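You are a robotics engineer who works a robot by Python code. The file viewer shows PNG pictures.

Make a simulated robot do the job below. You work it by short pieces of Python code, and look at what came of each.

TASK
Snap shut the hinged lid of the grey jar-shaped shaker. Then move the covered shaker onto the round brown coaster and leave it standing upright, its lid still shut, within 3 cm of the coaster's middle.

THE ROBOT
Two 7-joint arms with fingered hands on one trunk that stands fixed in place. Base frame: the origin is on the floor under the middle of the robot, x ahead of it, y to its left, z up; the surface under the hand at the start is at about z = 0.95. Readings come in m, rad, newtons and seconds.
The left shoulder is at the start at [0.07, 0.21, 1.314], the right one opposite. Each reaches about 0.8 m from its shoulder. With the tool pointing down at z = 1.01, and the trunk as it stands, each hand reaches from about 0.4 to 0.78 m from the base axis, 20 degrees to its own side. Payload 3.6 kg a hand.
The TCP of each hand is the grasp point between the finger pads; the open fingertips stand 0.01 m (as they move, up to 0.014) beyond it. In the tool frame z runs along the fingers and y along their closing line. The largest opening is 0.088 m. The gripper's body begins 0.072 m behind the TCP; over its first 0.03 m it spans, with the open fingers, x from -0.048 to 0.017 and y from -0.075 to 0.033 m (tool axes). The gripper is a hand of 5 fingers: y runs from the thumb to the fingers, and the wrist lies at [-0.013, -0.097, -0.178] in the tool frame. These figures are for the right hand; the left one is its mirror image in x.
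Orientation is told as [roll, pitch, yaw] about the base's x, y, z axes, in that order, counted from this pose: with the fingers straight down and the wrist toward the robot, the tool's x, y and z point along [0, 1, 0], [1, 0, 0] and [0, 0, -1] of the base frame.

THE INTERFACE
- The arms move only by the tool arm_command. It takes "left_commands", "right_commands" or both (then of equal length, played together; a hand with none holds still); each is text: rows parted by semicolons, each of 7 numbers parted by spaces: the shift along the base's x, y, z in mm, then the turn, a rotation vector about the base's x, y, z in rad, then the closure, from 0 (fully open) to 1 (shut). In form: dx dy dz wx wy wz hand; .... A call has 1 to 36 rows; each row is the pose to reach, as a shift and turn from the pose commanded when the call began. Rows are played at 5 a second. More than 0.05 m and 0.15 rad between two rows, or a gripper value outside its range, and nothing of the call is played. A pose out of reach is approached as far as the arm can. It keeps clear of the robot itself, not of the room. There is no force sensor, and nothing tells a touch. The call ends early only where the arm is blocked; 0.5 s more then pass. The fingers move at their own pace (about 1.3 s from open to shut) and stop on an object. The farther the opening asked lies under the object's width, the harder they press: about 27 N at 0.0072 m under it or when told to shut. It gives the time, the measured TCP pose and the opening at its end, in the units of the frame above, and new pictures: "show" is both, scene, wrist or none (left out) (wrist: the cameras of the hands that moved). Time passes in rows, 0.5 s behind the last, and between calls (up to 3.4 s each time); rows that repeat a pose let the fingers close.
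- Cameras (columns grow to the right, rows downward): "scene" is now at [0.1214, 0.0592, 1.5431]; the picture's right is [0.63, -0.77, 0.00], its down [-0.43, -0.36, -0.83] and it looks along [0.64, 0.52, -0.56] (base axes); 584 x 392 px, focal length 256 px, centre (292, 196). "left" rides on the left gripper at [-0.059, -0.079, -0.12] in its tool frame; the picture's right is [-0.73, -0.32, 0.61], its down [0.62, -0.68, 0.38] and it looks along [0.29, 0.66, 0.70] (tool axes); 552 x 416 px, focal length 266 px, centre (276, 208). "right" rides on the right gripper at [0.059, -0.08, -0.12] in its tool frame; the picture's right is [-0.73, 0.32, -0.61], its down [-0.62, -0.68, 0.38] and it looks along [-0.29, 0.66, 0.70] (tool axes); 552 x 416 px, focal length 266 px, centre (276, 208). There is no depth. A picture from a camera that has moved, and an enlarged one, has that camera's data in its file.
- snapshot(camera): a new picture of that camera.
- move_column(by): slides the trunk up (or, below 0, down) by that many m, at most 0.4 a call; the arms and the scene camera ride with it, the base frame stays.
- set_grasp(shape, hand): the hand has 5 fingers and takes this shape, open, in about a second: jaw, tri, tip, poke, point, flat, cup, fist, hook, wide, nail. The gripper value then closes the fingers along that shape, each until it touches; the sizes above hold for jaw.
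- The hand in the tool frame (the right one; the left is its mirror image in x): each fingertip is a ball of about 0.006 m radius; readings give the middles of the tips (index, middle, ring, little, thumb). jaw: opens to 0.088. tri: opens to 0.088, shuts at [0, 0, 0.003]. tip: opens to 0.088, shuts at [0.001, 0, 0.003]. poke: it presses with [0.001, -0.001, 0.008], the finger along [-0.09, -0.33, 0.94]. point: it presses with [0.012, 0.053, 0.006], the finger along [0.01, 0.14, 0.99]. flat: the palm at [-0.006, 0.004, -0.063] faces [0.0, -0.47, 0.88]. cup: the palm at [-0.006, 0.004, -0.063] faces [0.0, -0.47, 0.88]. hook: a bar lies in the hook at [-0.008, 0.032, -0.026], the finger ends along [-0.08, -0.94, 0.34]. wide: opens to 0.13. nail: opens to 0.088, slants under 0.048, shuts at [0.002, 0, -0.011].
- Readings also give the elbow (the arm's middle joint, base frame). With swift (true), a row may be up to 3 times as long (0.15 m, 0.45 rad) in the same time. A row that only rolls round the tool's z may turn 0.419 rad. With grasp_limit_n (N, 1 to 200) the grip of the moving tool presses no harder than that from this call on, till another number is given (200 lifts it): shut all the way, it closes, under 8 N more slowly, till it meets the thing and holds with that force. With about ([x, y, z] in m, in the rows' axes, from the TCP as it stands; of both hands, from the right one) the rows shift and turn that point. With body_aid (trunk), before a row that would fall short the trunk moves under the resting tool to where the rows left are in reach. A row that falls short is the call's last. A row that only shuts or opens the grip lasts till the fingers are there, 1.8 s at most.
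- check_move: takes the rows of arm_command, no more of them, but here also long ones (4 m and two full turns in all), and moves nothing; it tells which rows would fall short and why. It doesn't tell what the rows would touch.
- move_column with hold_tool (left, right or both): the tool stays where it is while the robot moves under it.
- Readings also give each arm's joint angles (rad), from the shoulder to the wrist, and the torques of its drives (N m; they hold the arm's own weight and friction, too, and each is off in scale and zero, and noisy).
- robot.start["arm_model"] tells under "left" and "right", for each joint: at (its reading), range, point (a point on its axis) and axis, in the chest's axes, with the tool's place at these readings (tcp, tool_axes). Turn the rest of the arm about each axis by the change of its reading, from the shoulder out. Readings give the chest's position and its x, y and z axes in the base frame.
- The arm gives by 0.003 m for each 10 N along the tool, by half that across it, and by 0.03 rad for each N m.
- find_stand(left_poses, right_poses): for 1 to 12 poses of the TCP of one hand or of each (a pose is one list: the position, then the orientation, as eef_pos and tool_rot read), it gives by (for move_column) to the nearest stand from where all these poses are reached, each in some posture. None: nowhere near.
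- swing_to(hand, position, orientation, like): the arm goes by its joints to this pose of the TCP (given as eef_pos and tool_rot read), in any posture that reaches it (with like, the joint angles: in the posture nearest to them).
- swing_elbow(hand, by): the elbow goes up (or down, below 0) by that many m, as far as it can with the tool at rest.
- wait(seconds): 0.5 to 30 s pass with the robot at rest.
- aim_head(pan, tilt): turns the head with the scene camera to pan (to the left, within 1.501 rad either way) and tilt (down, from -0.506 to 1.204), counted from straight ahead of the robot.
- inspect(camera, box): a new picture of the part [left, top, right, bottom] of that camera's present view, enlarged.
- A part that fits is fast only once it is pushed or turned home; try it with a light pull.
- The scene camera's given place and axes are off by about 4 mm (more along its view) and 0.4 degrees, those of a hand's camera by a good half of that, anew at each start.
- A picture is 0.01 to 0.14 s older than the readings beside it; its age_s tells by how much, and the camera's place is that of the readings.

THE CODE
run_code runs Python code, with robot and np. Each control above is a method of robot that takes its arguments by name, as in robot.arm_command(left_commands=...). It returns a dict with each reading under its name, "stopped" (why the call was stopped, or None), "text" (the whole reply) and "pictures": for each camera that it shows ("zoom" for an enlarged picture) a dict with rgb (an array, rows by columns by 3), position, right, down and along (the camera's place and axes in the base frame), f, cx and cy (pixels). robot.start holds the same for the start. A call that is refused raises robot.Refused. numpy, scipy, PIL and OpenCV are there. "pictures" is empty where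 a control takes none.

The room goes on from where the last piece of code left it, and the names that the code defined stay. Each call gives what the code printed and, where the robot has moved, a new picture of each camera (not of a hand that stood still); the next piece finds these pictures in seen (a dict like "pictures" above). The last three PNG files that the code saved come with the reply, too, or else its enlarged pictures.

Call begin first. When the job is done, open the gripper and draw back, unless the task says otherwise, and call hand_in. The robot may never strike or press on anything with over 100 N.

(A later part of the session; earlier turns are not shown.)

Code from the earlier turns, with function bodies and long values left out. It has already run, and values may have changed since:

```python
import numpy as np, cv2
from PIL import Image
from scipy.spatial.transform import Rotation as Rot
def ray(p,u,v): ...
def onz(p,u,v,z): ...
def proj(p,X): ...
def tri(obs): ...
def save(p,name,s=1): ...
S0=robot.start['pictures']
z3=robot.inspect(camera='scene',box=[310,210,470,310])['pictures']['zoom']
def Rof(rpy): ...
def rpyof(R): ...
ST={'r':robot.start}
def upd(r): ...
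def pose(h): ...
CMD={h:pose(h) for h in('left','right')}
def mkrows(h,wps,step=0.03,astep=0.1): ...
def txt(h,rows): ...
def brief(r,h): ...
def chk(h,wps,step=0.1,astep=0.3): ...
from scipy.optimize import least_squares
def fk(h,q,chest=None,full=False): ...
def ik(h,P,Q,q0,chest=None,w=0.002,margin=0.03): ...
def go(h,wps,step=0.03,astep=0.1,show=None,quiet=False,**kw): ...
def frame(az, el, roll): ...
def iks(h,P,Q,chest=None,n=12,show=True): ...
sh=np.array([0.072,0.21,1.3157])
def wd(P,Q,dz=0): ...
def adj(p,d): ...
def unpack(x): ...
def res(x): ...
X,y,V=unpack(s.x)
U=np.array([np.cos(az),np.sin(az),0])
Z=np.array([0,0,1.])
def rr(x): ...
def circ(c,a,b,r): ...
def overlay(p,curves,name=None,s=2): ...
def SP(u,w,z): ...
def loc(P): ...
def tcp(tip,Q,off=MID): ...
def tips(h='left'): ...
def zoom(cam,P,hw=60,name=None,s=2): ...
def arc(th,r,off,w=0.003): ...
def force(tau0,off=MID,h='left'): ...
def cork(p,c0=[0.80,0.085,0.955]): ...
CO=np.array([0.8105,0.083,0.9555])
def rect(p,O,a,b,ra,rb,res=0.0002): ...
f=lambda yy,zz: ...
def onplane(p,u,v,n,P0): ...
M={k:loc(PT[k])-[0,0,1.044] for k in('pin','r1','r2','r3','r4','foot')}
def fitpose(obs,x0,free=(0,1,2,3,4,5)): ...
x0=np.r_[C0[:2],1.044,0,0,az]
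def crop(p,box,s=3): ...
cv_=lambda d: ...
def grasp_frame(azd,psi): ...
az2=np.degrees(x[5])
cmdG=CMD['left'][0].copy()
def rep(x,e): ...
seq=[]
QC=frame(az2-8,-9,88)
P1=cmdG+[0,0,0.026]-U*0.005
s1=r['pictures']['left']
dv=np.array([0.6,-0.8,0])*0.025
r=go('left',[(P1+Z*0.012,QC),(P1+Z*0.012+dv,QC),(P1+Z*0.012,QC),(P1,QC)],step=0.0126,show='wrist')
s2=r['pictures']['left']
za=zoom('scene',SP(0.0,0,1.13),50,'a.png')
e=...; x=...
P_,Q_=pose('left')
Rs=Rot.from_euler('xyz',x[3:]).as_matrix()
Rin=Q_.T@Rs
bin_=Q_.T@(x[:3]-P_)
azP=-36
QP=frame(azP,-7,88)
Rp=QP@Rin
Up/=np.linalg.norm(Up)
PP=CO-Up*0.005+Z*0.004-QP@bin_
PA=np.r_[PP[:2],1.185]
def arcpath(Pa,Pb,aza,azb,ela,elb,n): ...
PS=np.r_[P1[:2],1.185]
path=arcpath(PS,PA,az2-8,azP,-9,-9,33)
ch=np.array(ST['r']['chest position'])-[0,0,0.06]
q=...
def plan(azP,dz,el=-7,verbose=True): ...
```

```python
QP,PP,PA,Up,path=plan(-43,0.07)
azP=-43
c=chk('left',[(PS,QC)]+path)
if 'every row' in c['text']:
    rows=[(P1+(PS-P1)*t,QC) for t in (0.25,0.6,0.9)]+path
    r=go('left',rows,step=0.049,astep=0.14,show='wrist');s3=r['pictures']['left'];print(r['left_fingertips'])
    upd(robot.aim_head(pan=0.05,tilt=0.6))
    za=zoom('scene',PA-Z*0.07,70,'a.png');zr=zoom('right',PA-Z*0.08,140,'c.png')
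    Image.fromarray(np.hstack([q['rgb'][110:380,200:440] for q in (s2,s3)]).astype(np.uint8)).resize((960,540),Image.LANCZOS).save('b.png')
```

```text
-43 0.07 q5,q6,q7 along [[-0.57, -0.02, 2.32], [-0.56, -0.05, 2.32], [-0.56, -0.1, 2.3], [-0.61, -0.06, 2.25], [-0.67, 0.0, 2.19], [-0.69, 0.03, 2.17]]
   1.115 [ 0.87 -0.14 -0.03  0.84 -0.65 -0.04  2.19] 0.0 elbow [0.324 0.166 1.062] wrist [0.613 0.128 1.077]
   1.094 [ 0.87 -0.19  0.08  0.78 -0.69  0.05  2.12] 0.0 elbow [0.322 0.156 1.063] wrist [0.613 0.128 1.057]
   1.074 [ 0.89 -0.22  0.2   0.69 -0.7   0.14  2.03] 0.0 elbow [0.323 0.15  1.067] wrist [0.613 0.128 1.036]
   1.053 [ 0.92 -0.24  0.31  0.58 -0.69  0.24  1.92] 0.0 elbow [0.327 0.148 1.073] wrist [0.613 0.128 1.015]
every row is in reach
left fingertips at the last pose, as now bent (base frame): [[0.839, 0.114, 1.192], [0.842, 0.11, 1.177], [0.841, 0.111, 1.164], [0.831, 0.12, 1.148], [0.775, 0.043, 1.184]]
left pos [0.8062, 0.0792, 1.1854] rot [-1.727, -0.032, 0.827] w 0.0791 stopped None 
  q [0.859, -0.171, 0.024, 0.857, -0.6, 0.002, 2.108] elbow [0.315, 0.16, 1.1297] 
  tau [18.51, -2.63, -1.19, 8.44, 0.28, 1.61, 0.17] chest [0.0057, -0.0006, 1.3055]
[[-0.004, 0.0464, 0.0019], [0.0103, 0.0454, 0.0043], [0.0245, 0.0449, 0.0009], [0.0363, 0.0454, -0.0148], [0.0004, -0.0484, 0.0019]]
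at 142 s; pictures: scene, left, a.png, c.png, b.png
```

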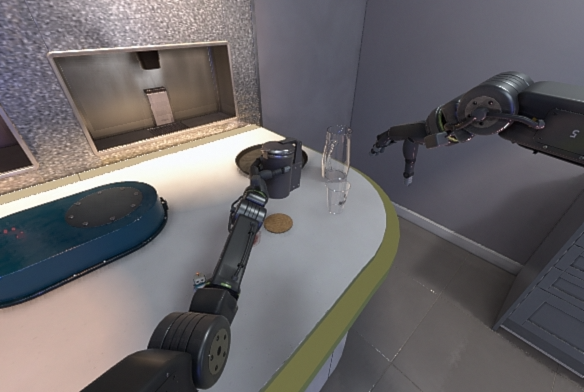

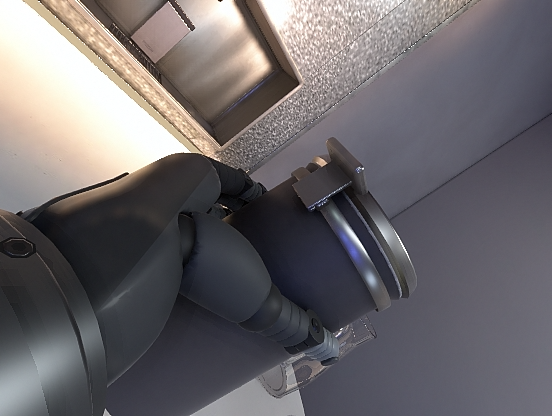

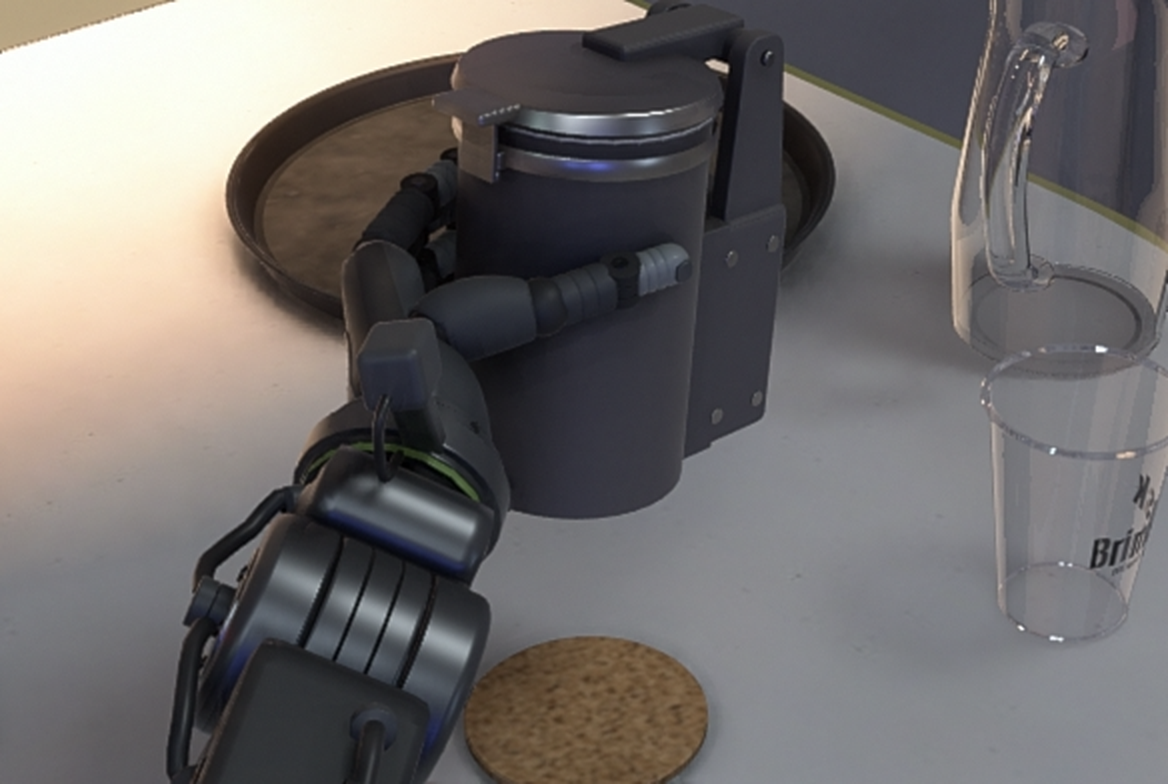

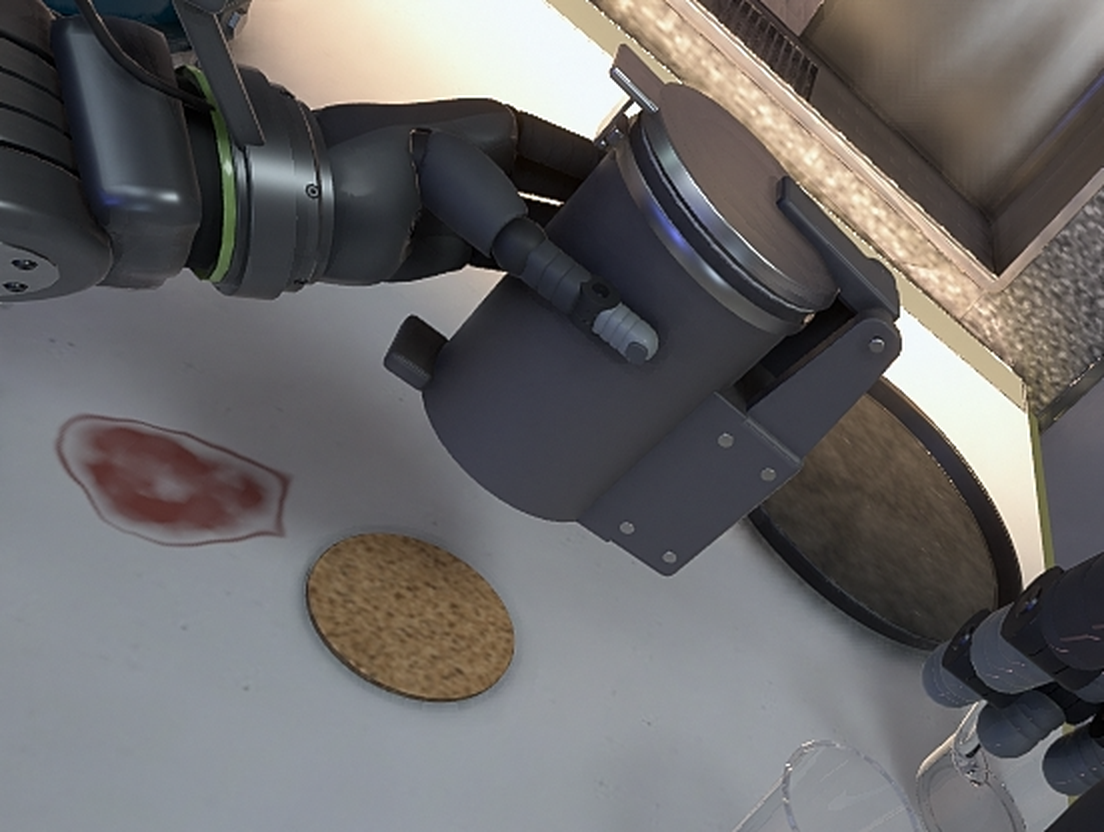

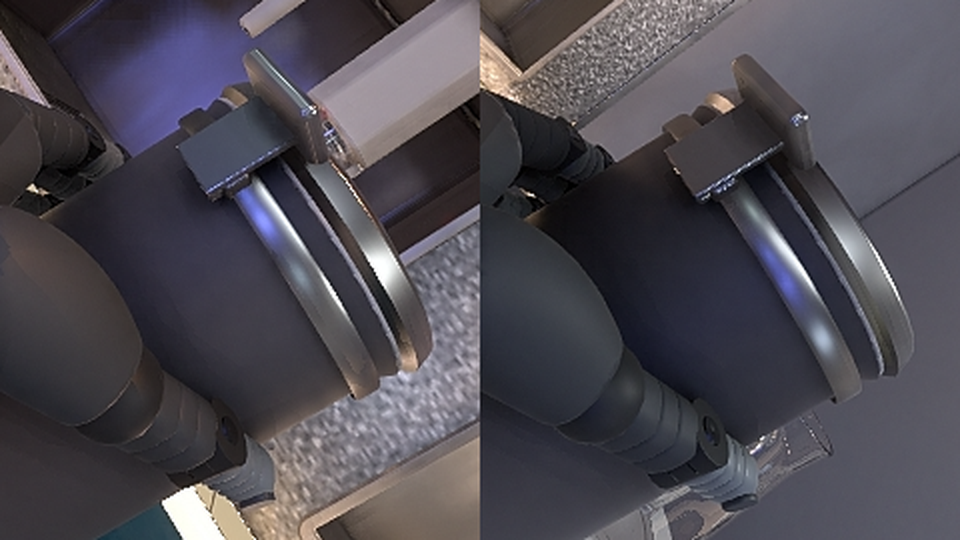

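```python
oS=(adj(za,y[0]),{'pin':(767,58),'r1':(732,258),'r2':(773,243),'r3':(717,416),'r4':(757,399),'tR':(481,120),'tL':(433,98),'hR':(494,183)})
oR=(zr,{'pin':(877,345),'r1':(726,440),'r2':(768,474),'r3':(627,527),'r4':(669,557),'tR':(614,69),'tL':(622,46)})
x0p=np.r_[CO[:2],1.08,0,0.1,np.radians(-38)]
x,e=fitpose([oS,oR],x0p);rep(x,e)
P_,Q_=pose('left');Rs=Rot.from_euler('xyz',x[3:]).as_matrix();Rin=Q_.T@Rs;bin_=Q_.T@(x[:3]-P_)
r=upd(robot.move_column(by=-0.07));brief(r,'left');CMD['left']=pose('left');CMD['right']=pose('right')
QP=frame(azP,-7,88);Rp=QP@Rin;print('rpy',np.degrees(Rot.from_matrix(Rp).as_euler('xyz')))
Up=Rp[:,0]*[1,1,0];Up/=np.linalg.norm(Up)
low=min((Rp@np.array([u,0,0]))[2]+dz for u,dz in ((0.05,0),(0.08,0.0055)))
PP=CO-Up*0.005-Z*low-QP@bin_;print('touch pose',PP,low)
if abs(CMD['left'][0][2]-1.115)<0.01:
    r=go('left',[(PP+Z*0.012,QP)],step=0.008,astep=0.02,show='wrist');s4=r['pictures']['left']
    za=zoom('scene',PP-Z*0.03,70,'a.png');zr=zoom('right',PP-Z*0.04-Up*0.04,150,'c.png')
```

```text
base [0.8002 0.0844 1.0868] rpy [ -1.1198   8.0805 -38.2328] e 0.58 rear z 1.0756 | axis in tool [-0.9547  0.0639  0.2907] base in tool [ 0.096  -0.0035 -0.0232] grip-level centre [0.0053 0.0026 0.0044]
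left pos [0.8058, 0.0807, 1.1162] rot [-1.727, -0.034, 0.827] w 0.0834 stopped None 
  q [0.857, -0.169, 0.023, 0.857, -0.204, 0.003, 1.716] elbow [0.3187, 0.1608, 1.0618] 
  tau [19.15, -3.43, -0.62, 8.27, 0.12, 1.81, 0.08] chest [0.0052, -0.0005, 1.2366]
rpy [ -0.9302  10.0163 -38.276 ]
touch pose [0.815  0.0785 1.0624] -0.008696380519575615
left pos [0.8155, 0.0784, 1.0754] rot [-1.697, -0.031, 0.827] w 0.0795 stopped None 
  q [0.92, -0.157, 0.021, 0.621, 0.009, 0.148, 1.501] elbow [0.3276, 0.1628, 1.0783] 
  tau [19.71, -2.29, -0.61, 7.91, 0.1, 1.86, 0.12] chest [0.0055, -0.0013, 1.237]
at 145 s; pictures: scene, right, left, a.png, c.png
```

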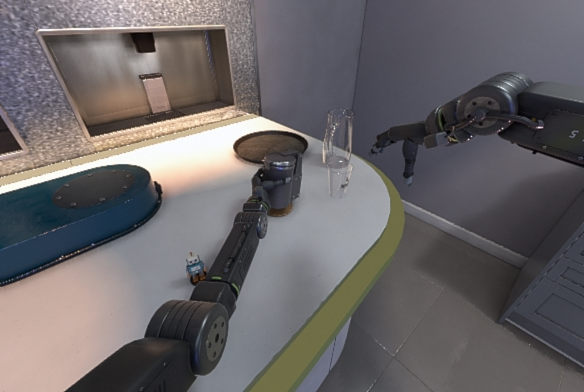

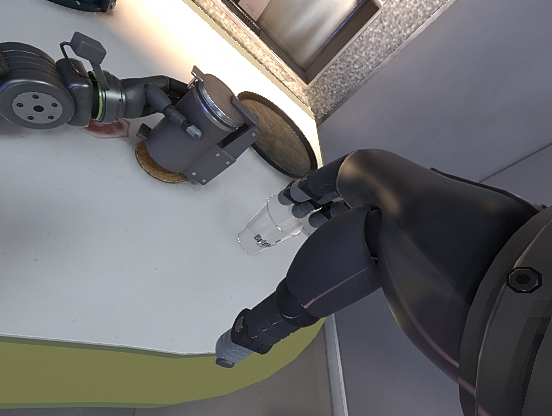

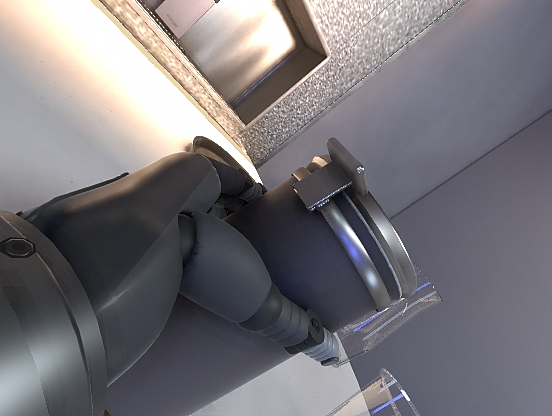

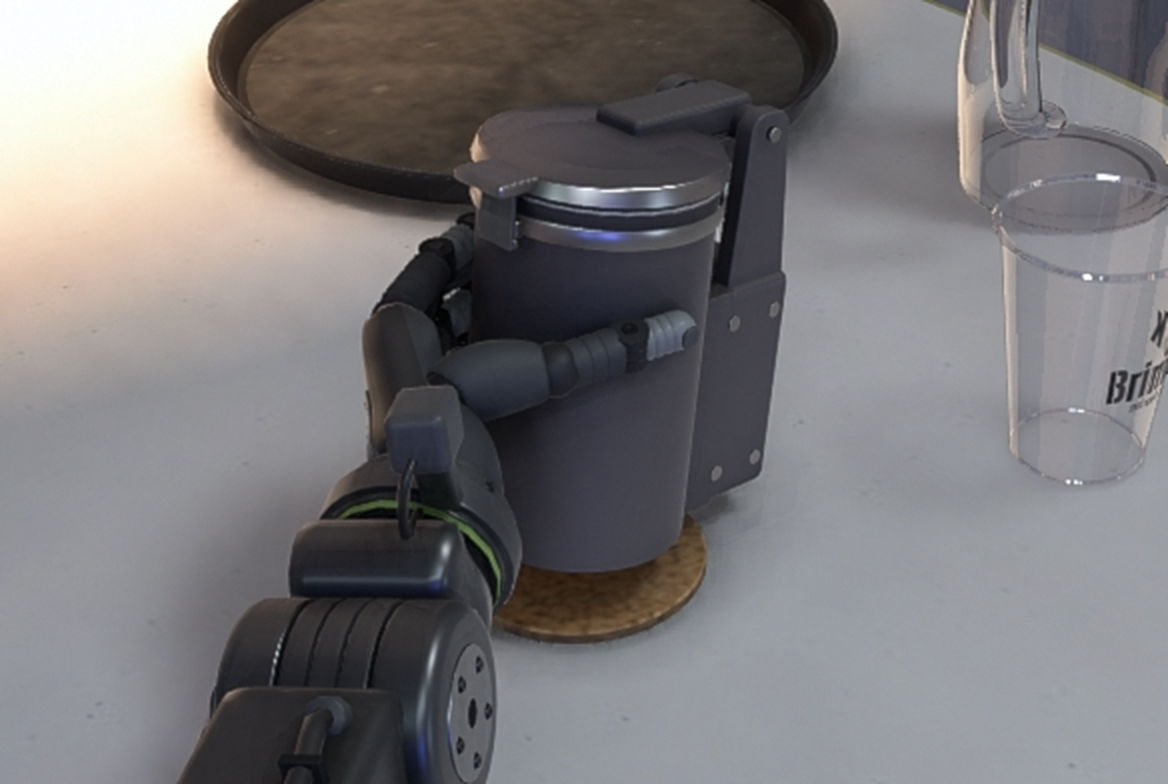

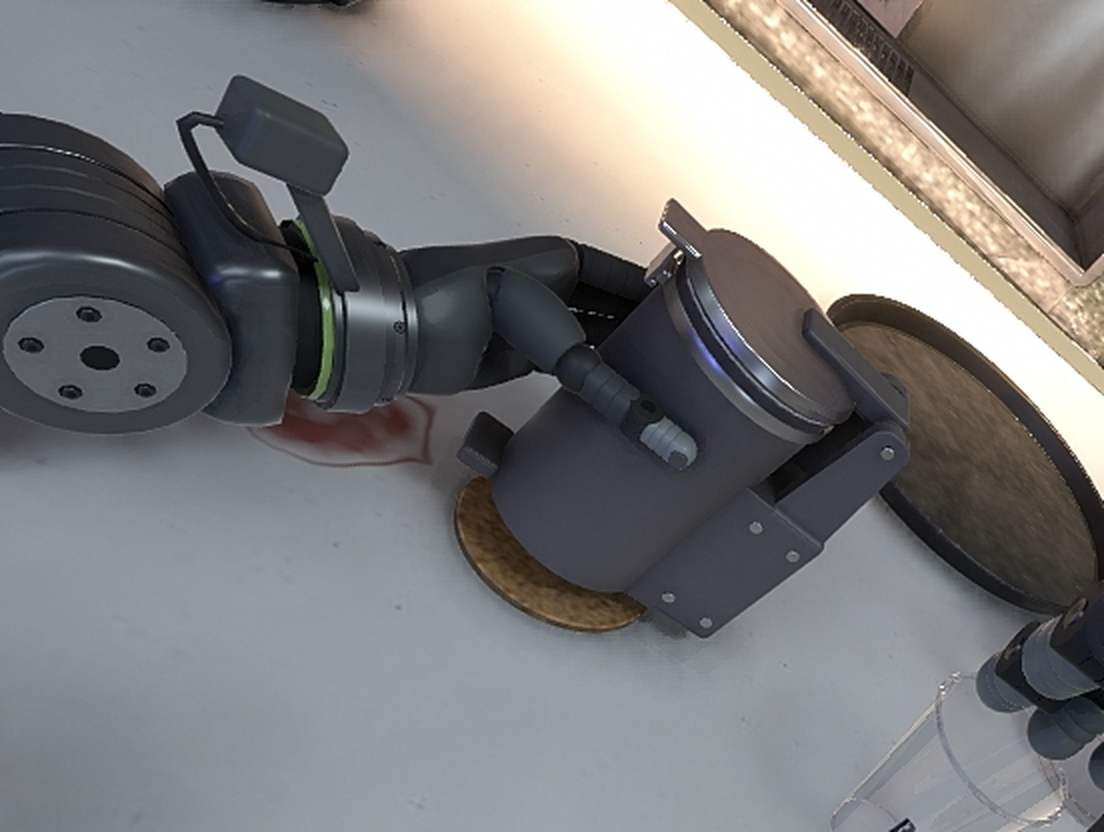

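```python
oS=(adj(za,y[0]),{'pin':(774,134),'r1':(734,323),'r2':(774,309),'r3':(716,473),'r4':(755,457),'tR':(500,192),'tL':(456,171),'hR':(511,250)})
oR=(zr,{'pin':(887,453),'r1':(756,527),'r2':(793,556),'r3':(668,597),'r4':(706,623),'tR':(661,222),'tL':(670,201)})
x,e=fitpose([oS,oR],x0p);rep(x,e)
P_,Q_=pose('left');Rs=Rot.from_euler('xyz',x[3:]).as_matrix()
Up=Rs[:,0]*[1,1,0];Up/=np.linalg.norm(Up);Wp=np.cross(Z,Up)
off=CMD['left'][0]-P_
piv_local=np.array([0.053,0,0.0]);piv=x[:3]+Rs@piv_local
piv_t=CO+Up*(0.053-0.005)
shift=piv_t-piv;print('shift',shift,'off',off)
th=x[4]
wps=[(P_+off+shift+Z*0.004,QP),(P_+off+shift,QP)]
for t in (0.25,0.5,0.75,1.0):
    wps.append((piv_t+Rot.from_rotvec(-Wp*th*t).apply(P_+shift-piv_t)+off,frame(azP,-7-1.5*t,88)))
for w_ in wps: print(w_[0])
if np.linalg.norm(shift)<0.025:
    tauC=np.array(ST['r']['left_joint torques'])
    r=go('left',wps,step=0.003,show='wrist');print(force(tauC,np.zeros(3)),r['left_fingertips'])
    za=zoom('scene',PP-Z*0.03,70,'a.png');zr=zoom('right',PP-Z*0.04-Up*0.01,110,'c.png')
```

```text
base [0.8084 0.0851 0.9763] rpy [ -0.8239   9.797  -38.5351] e 0.45 rear z 0.9627 | axis in tool [-0.955   0.057   0.2912] base in tool [ 0.0971 -0.0029 -0.0221] grip-level centre [0.0063 0.0025 0.0055]
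shift [-0.0012  0.0005 -0.0118] off [-0.0005  0.0001 -0.001 ]
[0.8137 0.079  1.0667]
[0.8137 0.079  1.0627]
[0.8102 0.0819 1.0607]
[0.8066 0.0847 1.0586]
[0.8032 0.0874 1.0563]
[0.7998 0.0901 1.0538]
left pos [0.7971, 0.0902, 1.0543] rot [-1.723, -0.037, 0.829] w 0.079 stopped None 
  q [0.834, -0.073, -0.162, 0.7, 0.41, 0.194, 1.292] elbow [0.3189, 0.182, 1.0536] 
  tau [14.94, -1.05, 0.24, 5.28, 0.0, 0.34, 0.01] chest [0.0042, -0.0018, 1.2365]
[-4.3021 -0.5766  7.2516] [[-0.0035, 0.0468, 0.002], [0.009, 0.0464, 0.0041], [0.0241, 0.0463, 0.0005], [0.0362, 0.0455, -0.0142], [0.0004, -0.0484, 0.0019]]
at 148 s; pictures: scene, left, a.png, c.png
```

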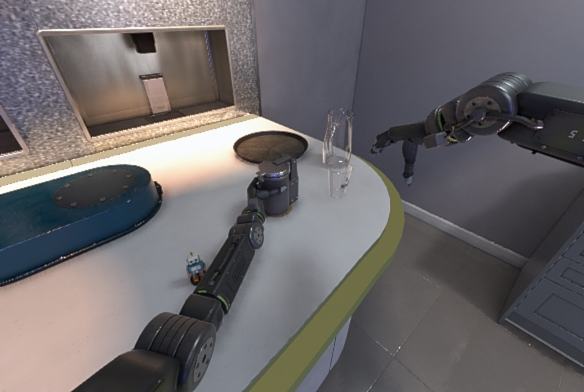

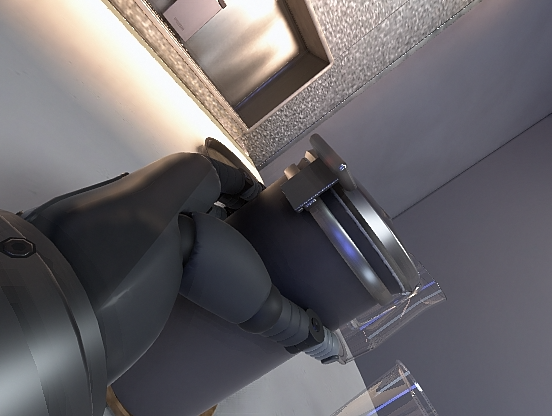

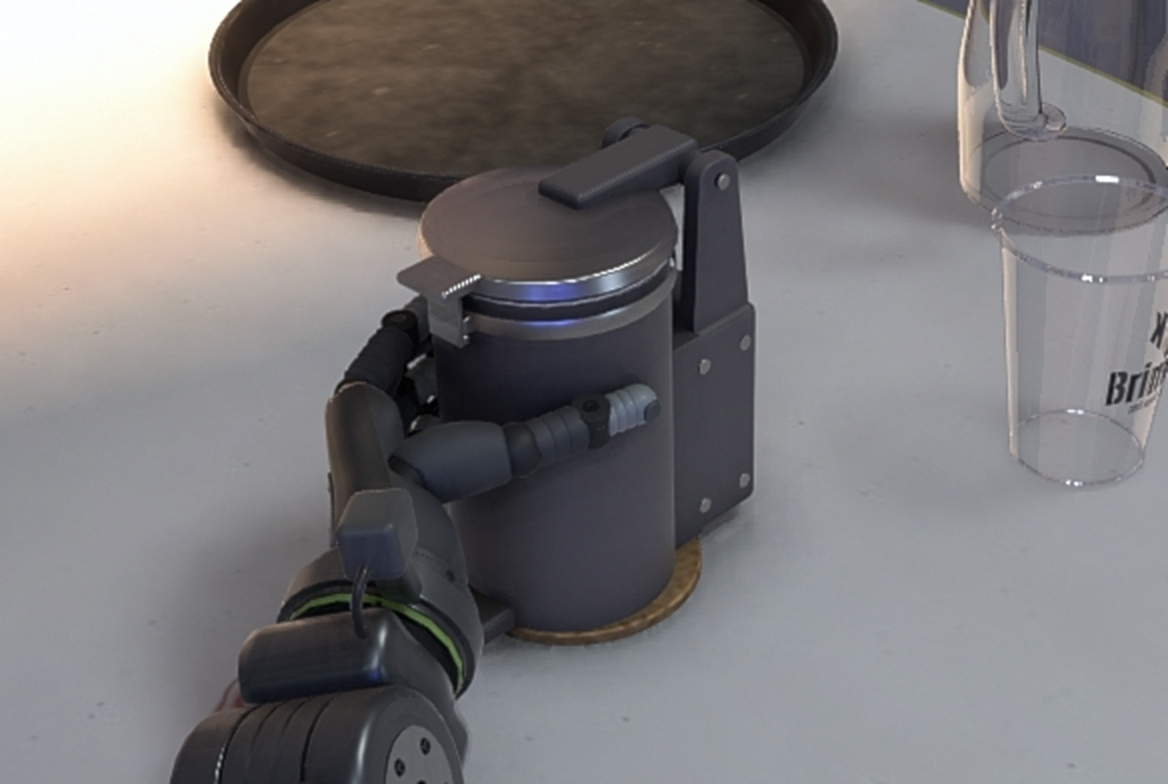

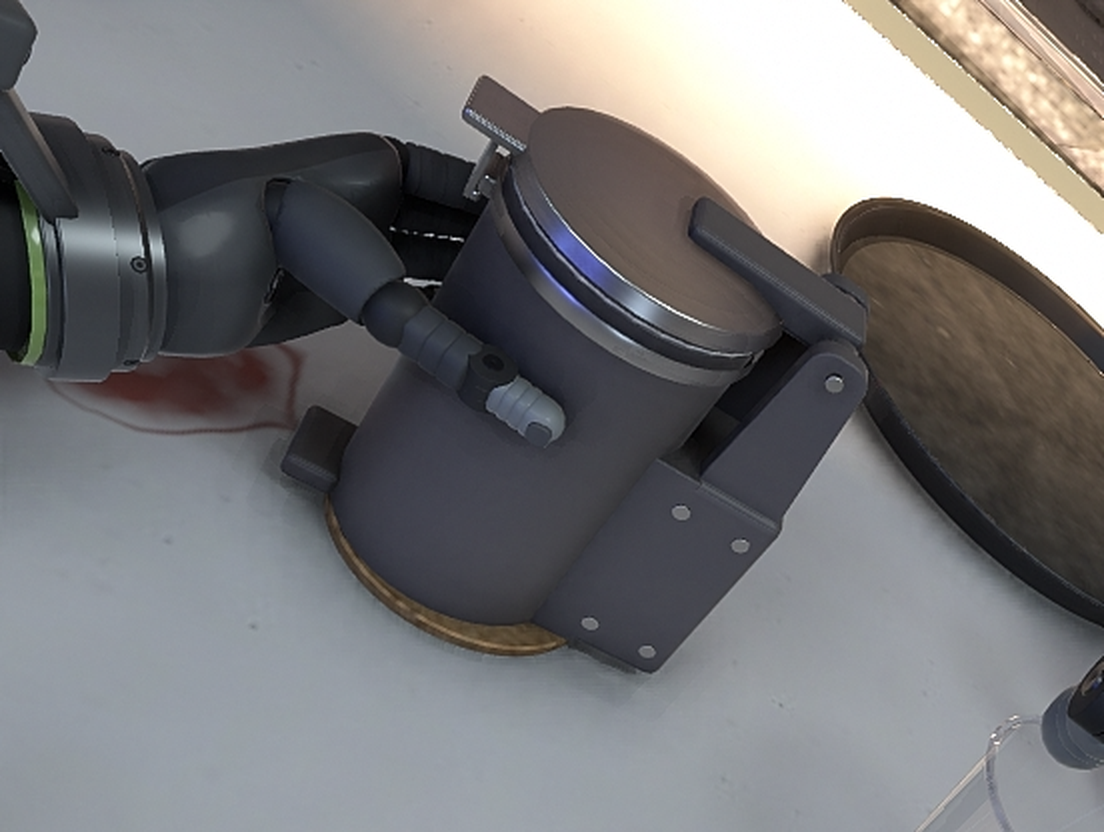

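```python
oS=(adj(za,y[0]),{'pin':(722,181),'r1':(704,366),'r2':(745,342),'r3':(705,505),'r4':(744,480),'tR':(444,296),'tL':(399,275),'hR':(461,346)})
oR=(zr,{'pin':(834,383),'r1':(682,512),'r2':(740,546),'r3':(589,623),'r4':(647,651),'tR':(467,110),'tL':(484,77)})
x,e=fitpose([oS,oR],x0p);rep(x,e);print('from coaster',x[:3]-CO)
if max(abs(np.degrees(x[3:5])))<3:
    r=go('left',[(None,None,g) for g in (0.6,0.42,0.38,0.35,0.32,0.28,0.22,0.15,0.07,0.0,0.0)],show='wrist');print(r['left_fingertips'])
    za=zoom('scene',PP-Z*0.03,70,'a.png');zr=zoom('right',PP-Z*0.04-Up*0.01,110,'c.png')
```

```text
base [0.8021 0.0881 0.9577] rpy [ -0.7665   0.7311 -37.8405] e 0.53 rear z 0.9567 | axis in tool [-0.9853  0.0513  0.1629] base in tool [ 0.0962 -0.0017 -0.0096] grip-level centre [0.0026 0.0031 0.0059]
from coaster [-0.0084  0.0051  0.0022]
left pos [0.8, 0.0889, 1.0533] rot [-1.72, -0.034, 0.827] w 0.13 stopped None 
  q [0.841, -0.077, -0.161, 0.688, 0.412, 0.195, 1.292] elbow [0.3157, 0.1809, 1.0536] 
  tau [15.92, -2.39, 0.16, 5.27, -0.06, 0.74, -0.12] chest [0.0045, -0.0017, 1.2365]
[[-0.0048, 0.0709, -0.0116], [0.009, 0.0715, -0.0108], [0.023, 0.0707, -0.0142], [0.0382, 0.0644, -0.0305], [0.0004, -0.0705, -0.0129]]
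at 161 s; pictures: scene, left, a.png, c.png
```

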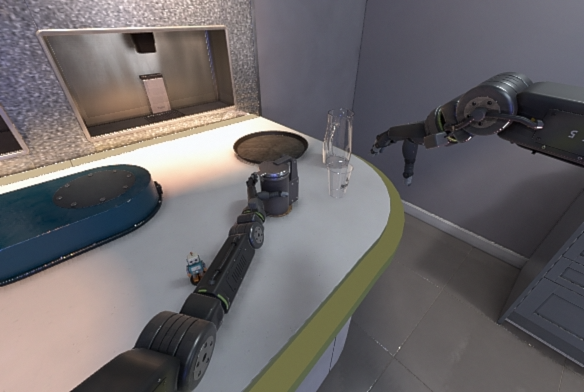

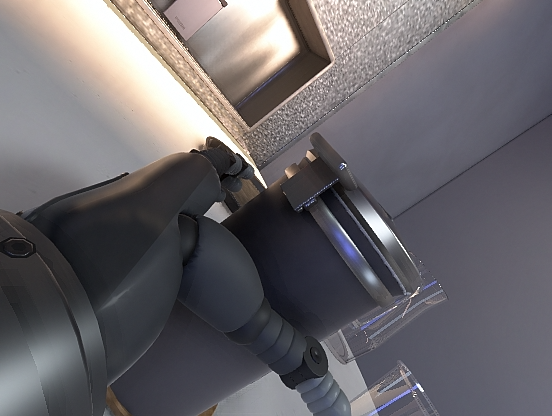

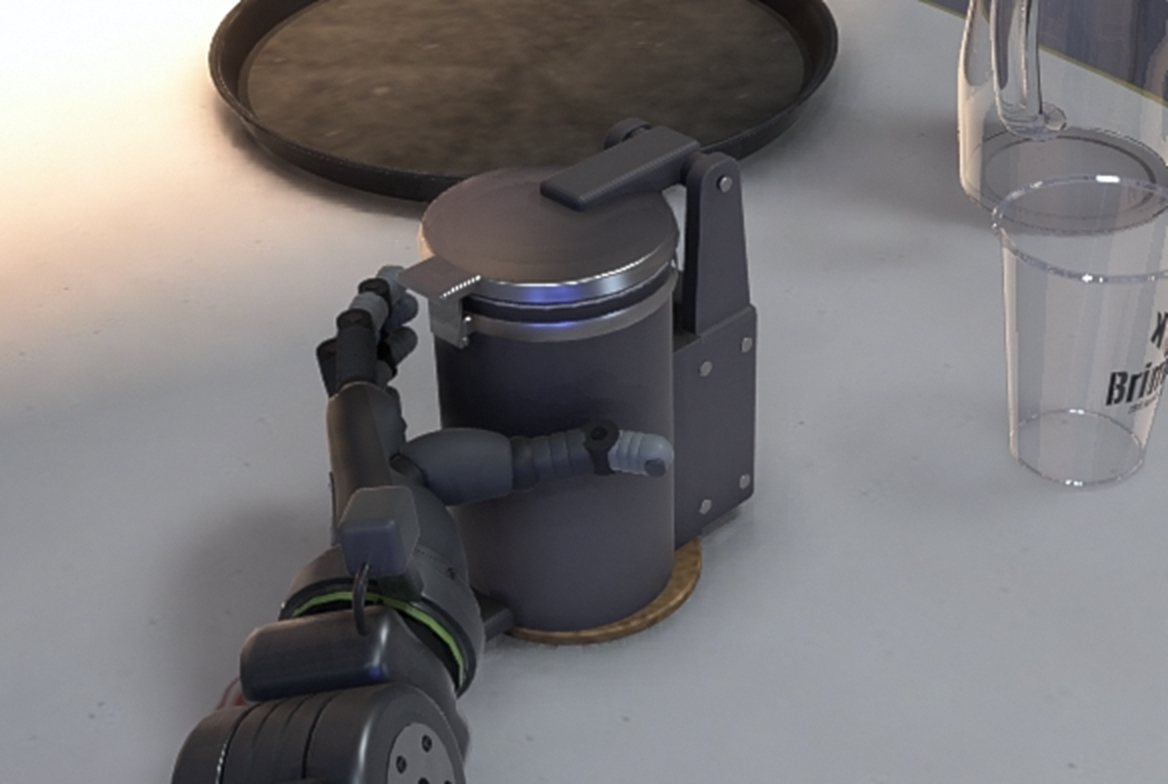

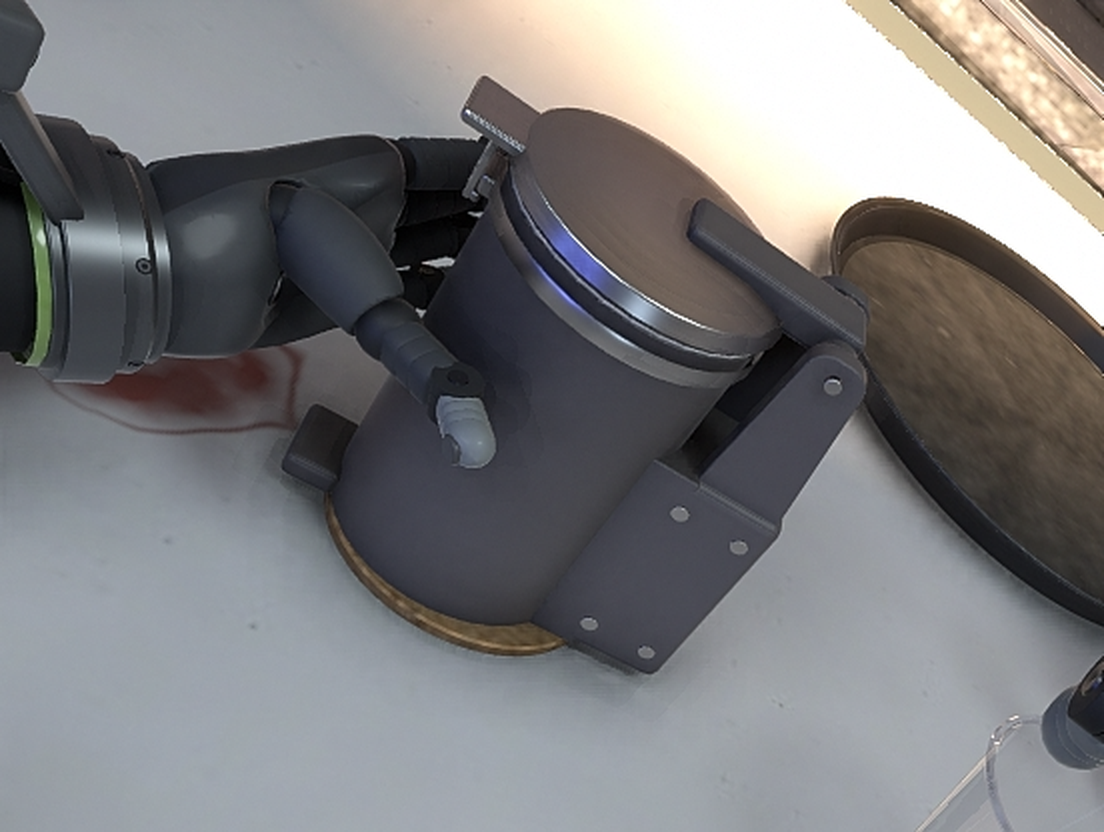

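```python
P0=CMD['left'][0].copy();db=np.array([np.cos(np.radians(162)),np.sin(np.radians(162)),0])
QR=frame(azP+3,4,88)
r=go('left',[(P0+db*0.012+Z*0.002,frame(azP+1,-4,88)),(P0+db*0.034+Z*0.008,QR)],step=0.005,astep=0.03,show='wrist')
P_,Q_=pose('left');Rs=Rot.from_euler('xyz',[0,0,x[5]]).as_matrix()
for k in ('tR','tL'): print(k,Q_.T@(x[:3]+Rs@M[k]-P_))
print('centre',Q_.T@(x[:3]+Z*0.1-P_))
za=zoom('scene',PP-Z*0.03-Up*0.08,110,'a.png');zr=zoom('right',PP-Z*0.04-Up*0.03,130,'c.png')
```

```text
left pos [0.7674, 0.0989, 1.0623] rot [-1.504, -0.037, 0.865] w 0.13 stopped None 
  q [0.668, -0.279, 0.204, 1.166, 0.131, -0.281, 1.031] elbow [0.2758, 0.1329, 1.02] 
  tau [14.01, -2.72, -2.07, 5.17, 0.12, 0.65, -0.07] chest [0.0042, -0.0018, 1.2365]
tR [-0.041   0.0047 -0.0288]
tL [-0.0394  0.0275 -0.0297]
centre [0.0028 0.0141 0.0337]
at 164 s; pictures: scene, left, a.png, c.png
```

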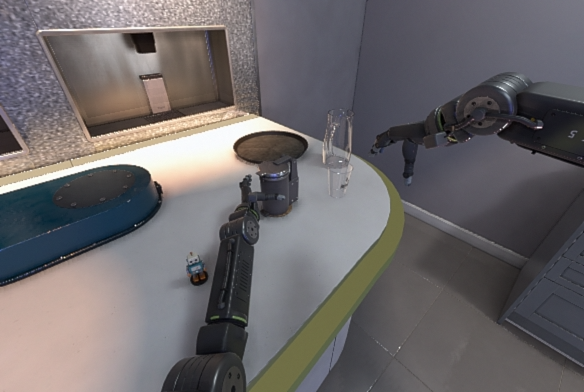

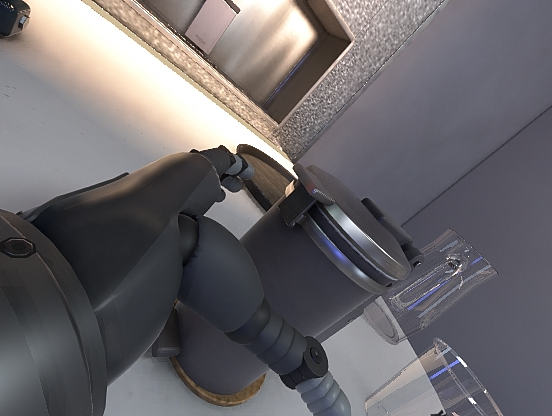

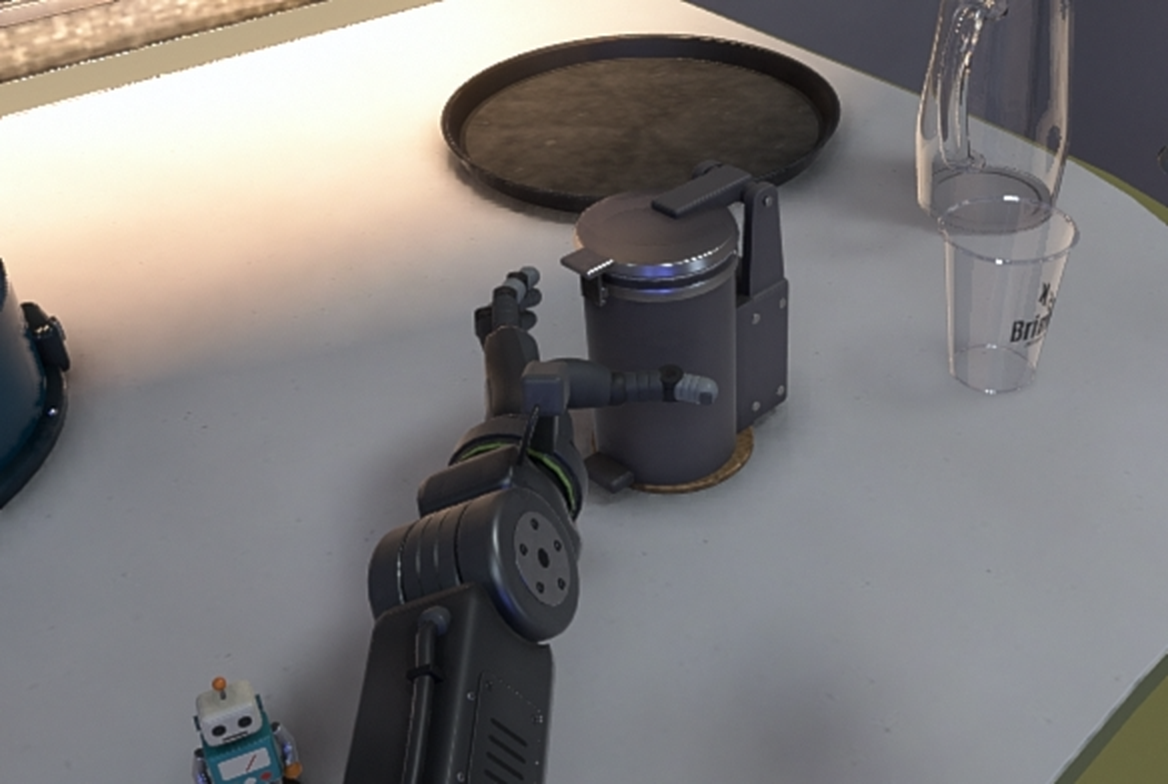

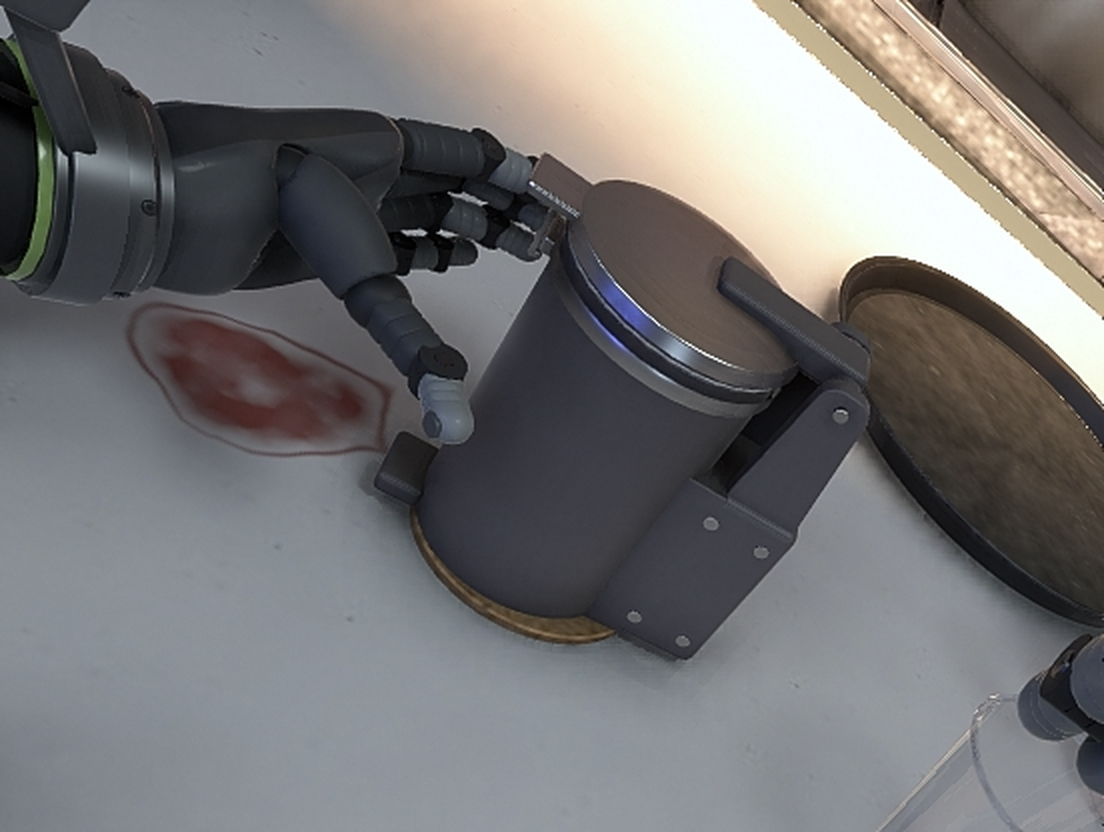

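```python
r=upd(robot.move_column(by=0.14));brief(r,'left');CMD['left']=pose('left');CMD['right']=pose('right')
w=[(CMD['left'][0]+[-0.03,0.03,0.06],QR),([0.62,0.33,1.32],frame(-25,25,80))]
c=chk('left',w)
if 'every row' in c['text']: r=go('left',w,step=0.025,show='wrist')
upd(robot.wait(seconds=2))
upd(robot.aim_head(pan=0.1,tilt=0.7))
za=zoom('scene',CO+Z*0.07+Up*0.01,50,'a.png');zr=zoom('right',CO+Z*0.07+Up*0.01,80,'c.png')
```

```text
left pos [0.7686, 0.0982, 1.2002] rot [-1.504, -0.037, 0.865] w 0.13 stopped None 
  q [0.665, -0.276, 0.195, 1.166, 0.119, -0.279, 1.051] elbow [0.2763, 0.1308, 1.1611] 
  tau [14.08, -3.68, -1.81, 5.67, 0.02, 0.62, -0.07] chest [0.0045, -0.0005, 1.3766]
every row is in reach
left fingertips at the last pose, as now bent (base frame): [[0.645, 0.396, 1.342], [0.642, 0.4, 1.329], [0.635, 0.406, 1.317], [0.613, 0.412, 1.311], [0.575, 0.275, 1.316]]
left pos [0.6204, 0.3298, 1.3207] rot [-1.129, -0.154, 1.068] w 0.13 stopped None 
  q [0.504, 0.471, 0.051, 2.025, 0.154, -1.237, 1.48] elbow [0.2273, 0.3512, 1.1528] 
  tau [9.86, 3.93, 2.72, 3.27, -0.16, 0.8, -0.04] chest [0.0033, -0.0006, 1.3787]
at 173 s; pictures: scene, right, left, a.png, c.png
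```

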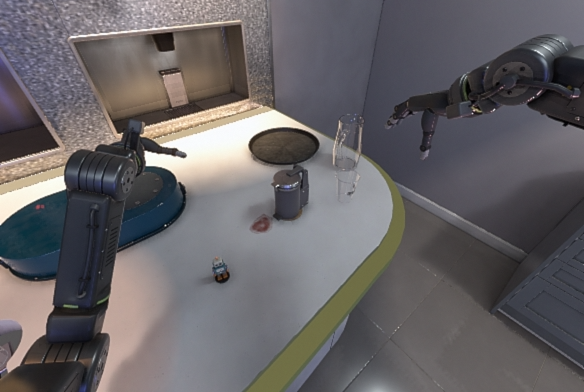

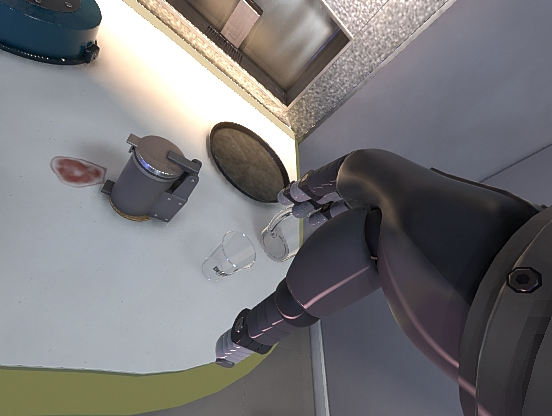

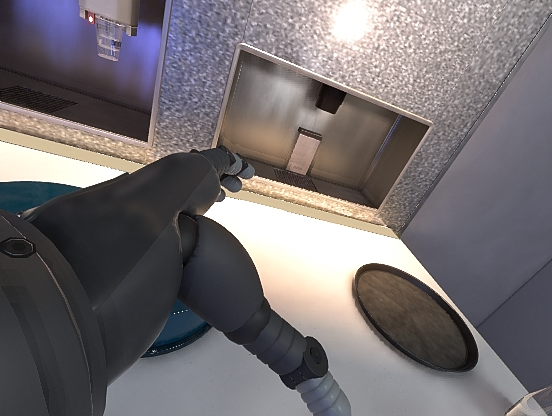

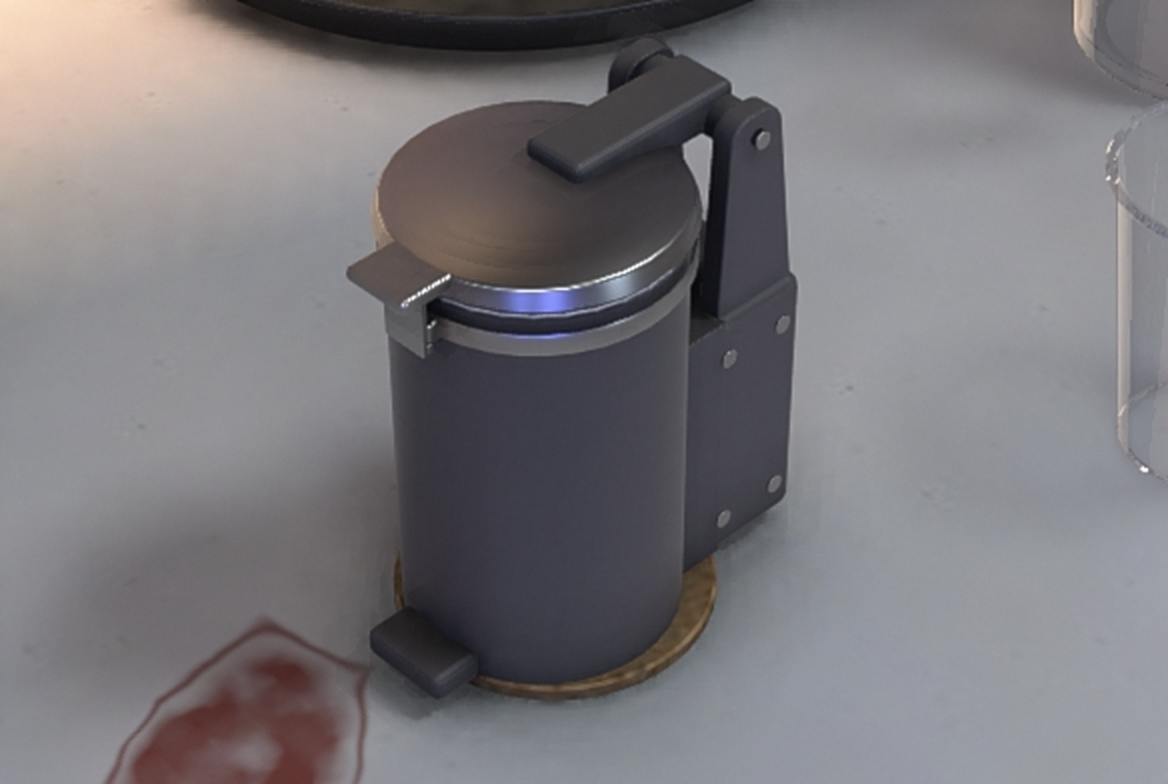

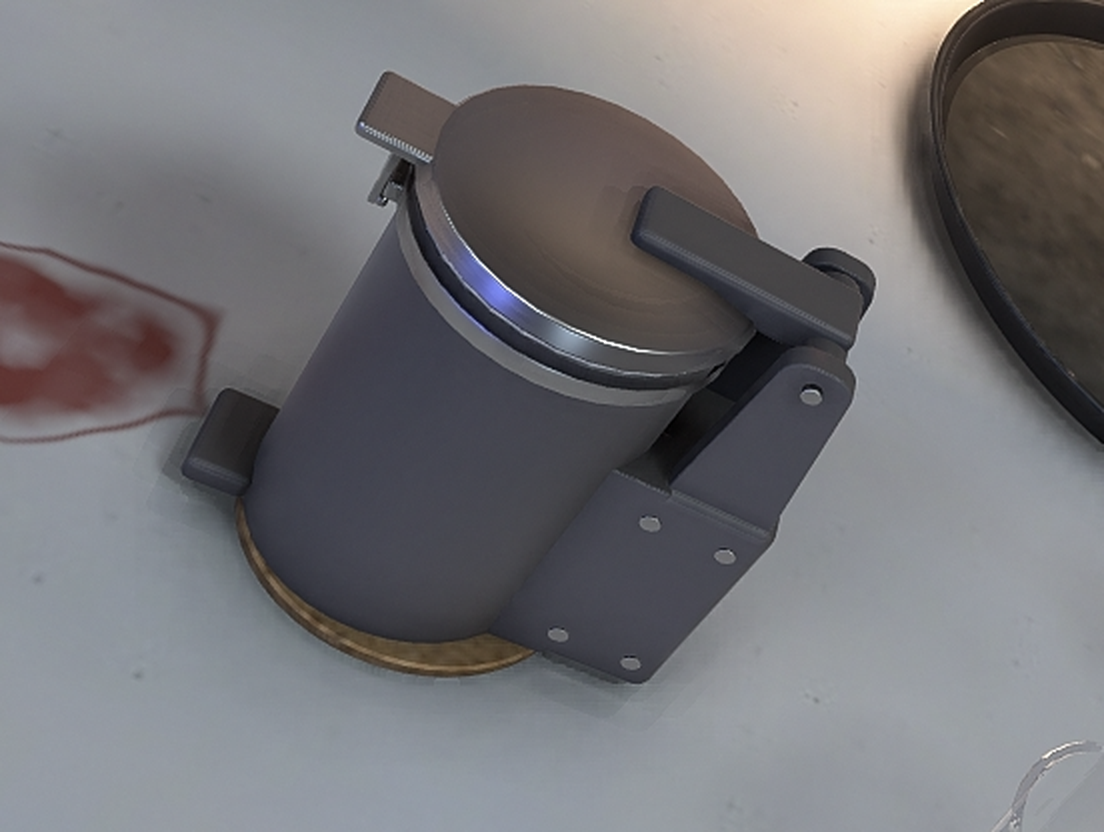

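```python
oS=(adj(za,y[0]),{'pin':(762,139),'r1':(729,358),'r2':(782,324),'r3':(723,518),'r4':(774,484),'tR':(404,305),'tL':(349,273),'hR':(424,358)})
oR=(zr,{'pin':(811,396),'r1':(650,523),'r2':(724,556),'r3':(558,634),'r4':(630,663),'tR':(362,124),'tL':(387,74)})
x,e=fitpose([oS,oR],x0p);print('base',x[:3],'rpy',np.degrees(x[3:]),e)
pts=np.array([onz(oS[0],u/2,v/2,0.9555) for u,v in [(395,575),(716,585),(700,628),(640,670),(560,688),(490,680)]]+[onz(zr,u/2,v/2,0.9555) for u,v in [(240,515),(270,580),(340,640),(440,670),(520,655)]])
s=least_squares(lambda c:np.linalg.norm(pts[:,:2]-c,axis=1)-0.05,CO[:2]);print('coaster now',s.x,'was',CO[:2],'offset',np.linalg.norm(s.x-x[:2]))
upd(robot.aim_head(pan=1.0,tilt=0.65));pe=robot.snapshot(camera='scene')['pictures']['scene']
marks=[onz(S0['scene'],334,287,0.955),onz(S0['scene'],155,268,0.94),onz(S0['scene'],148,241,1.05),np.array([0.5217,0.2423,1.0428])]
overlay(pe,marks,'a.png')
```

```text
base [0.8008 0.0882 0.9591] rpy [  0.0926   0.5842 -38.5906] 0.963558937698922
coaster now [0.8108 0.0857] was [0.8105 0.083 ] offset 0.010292878563294264
at 174 s; pictures: scene, a.png
```

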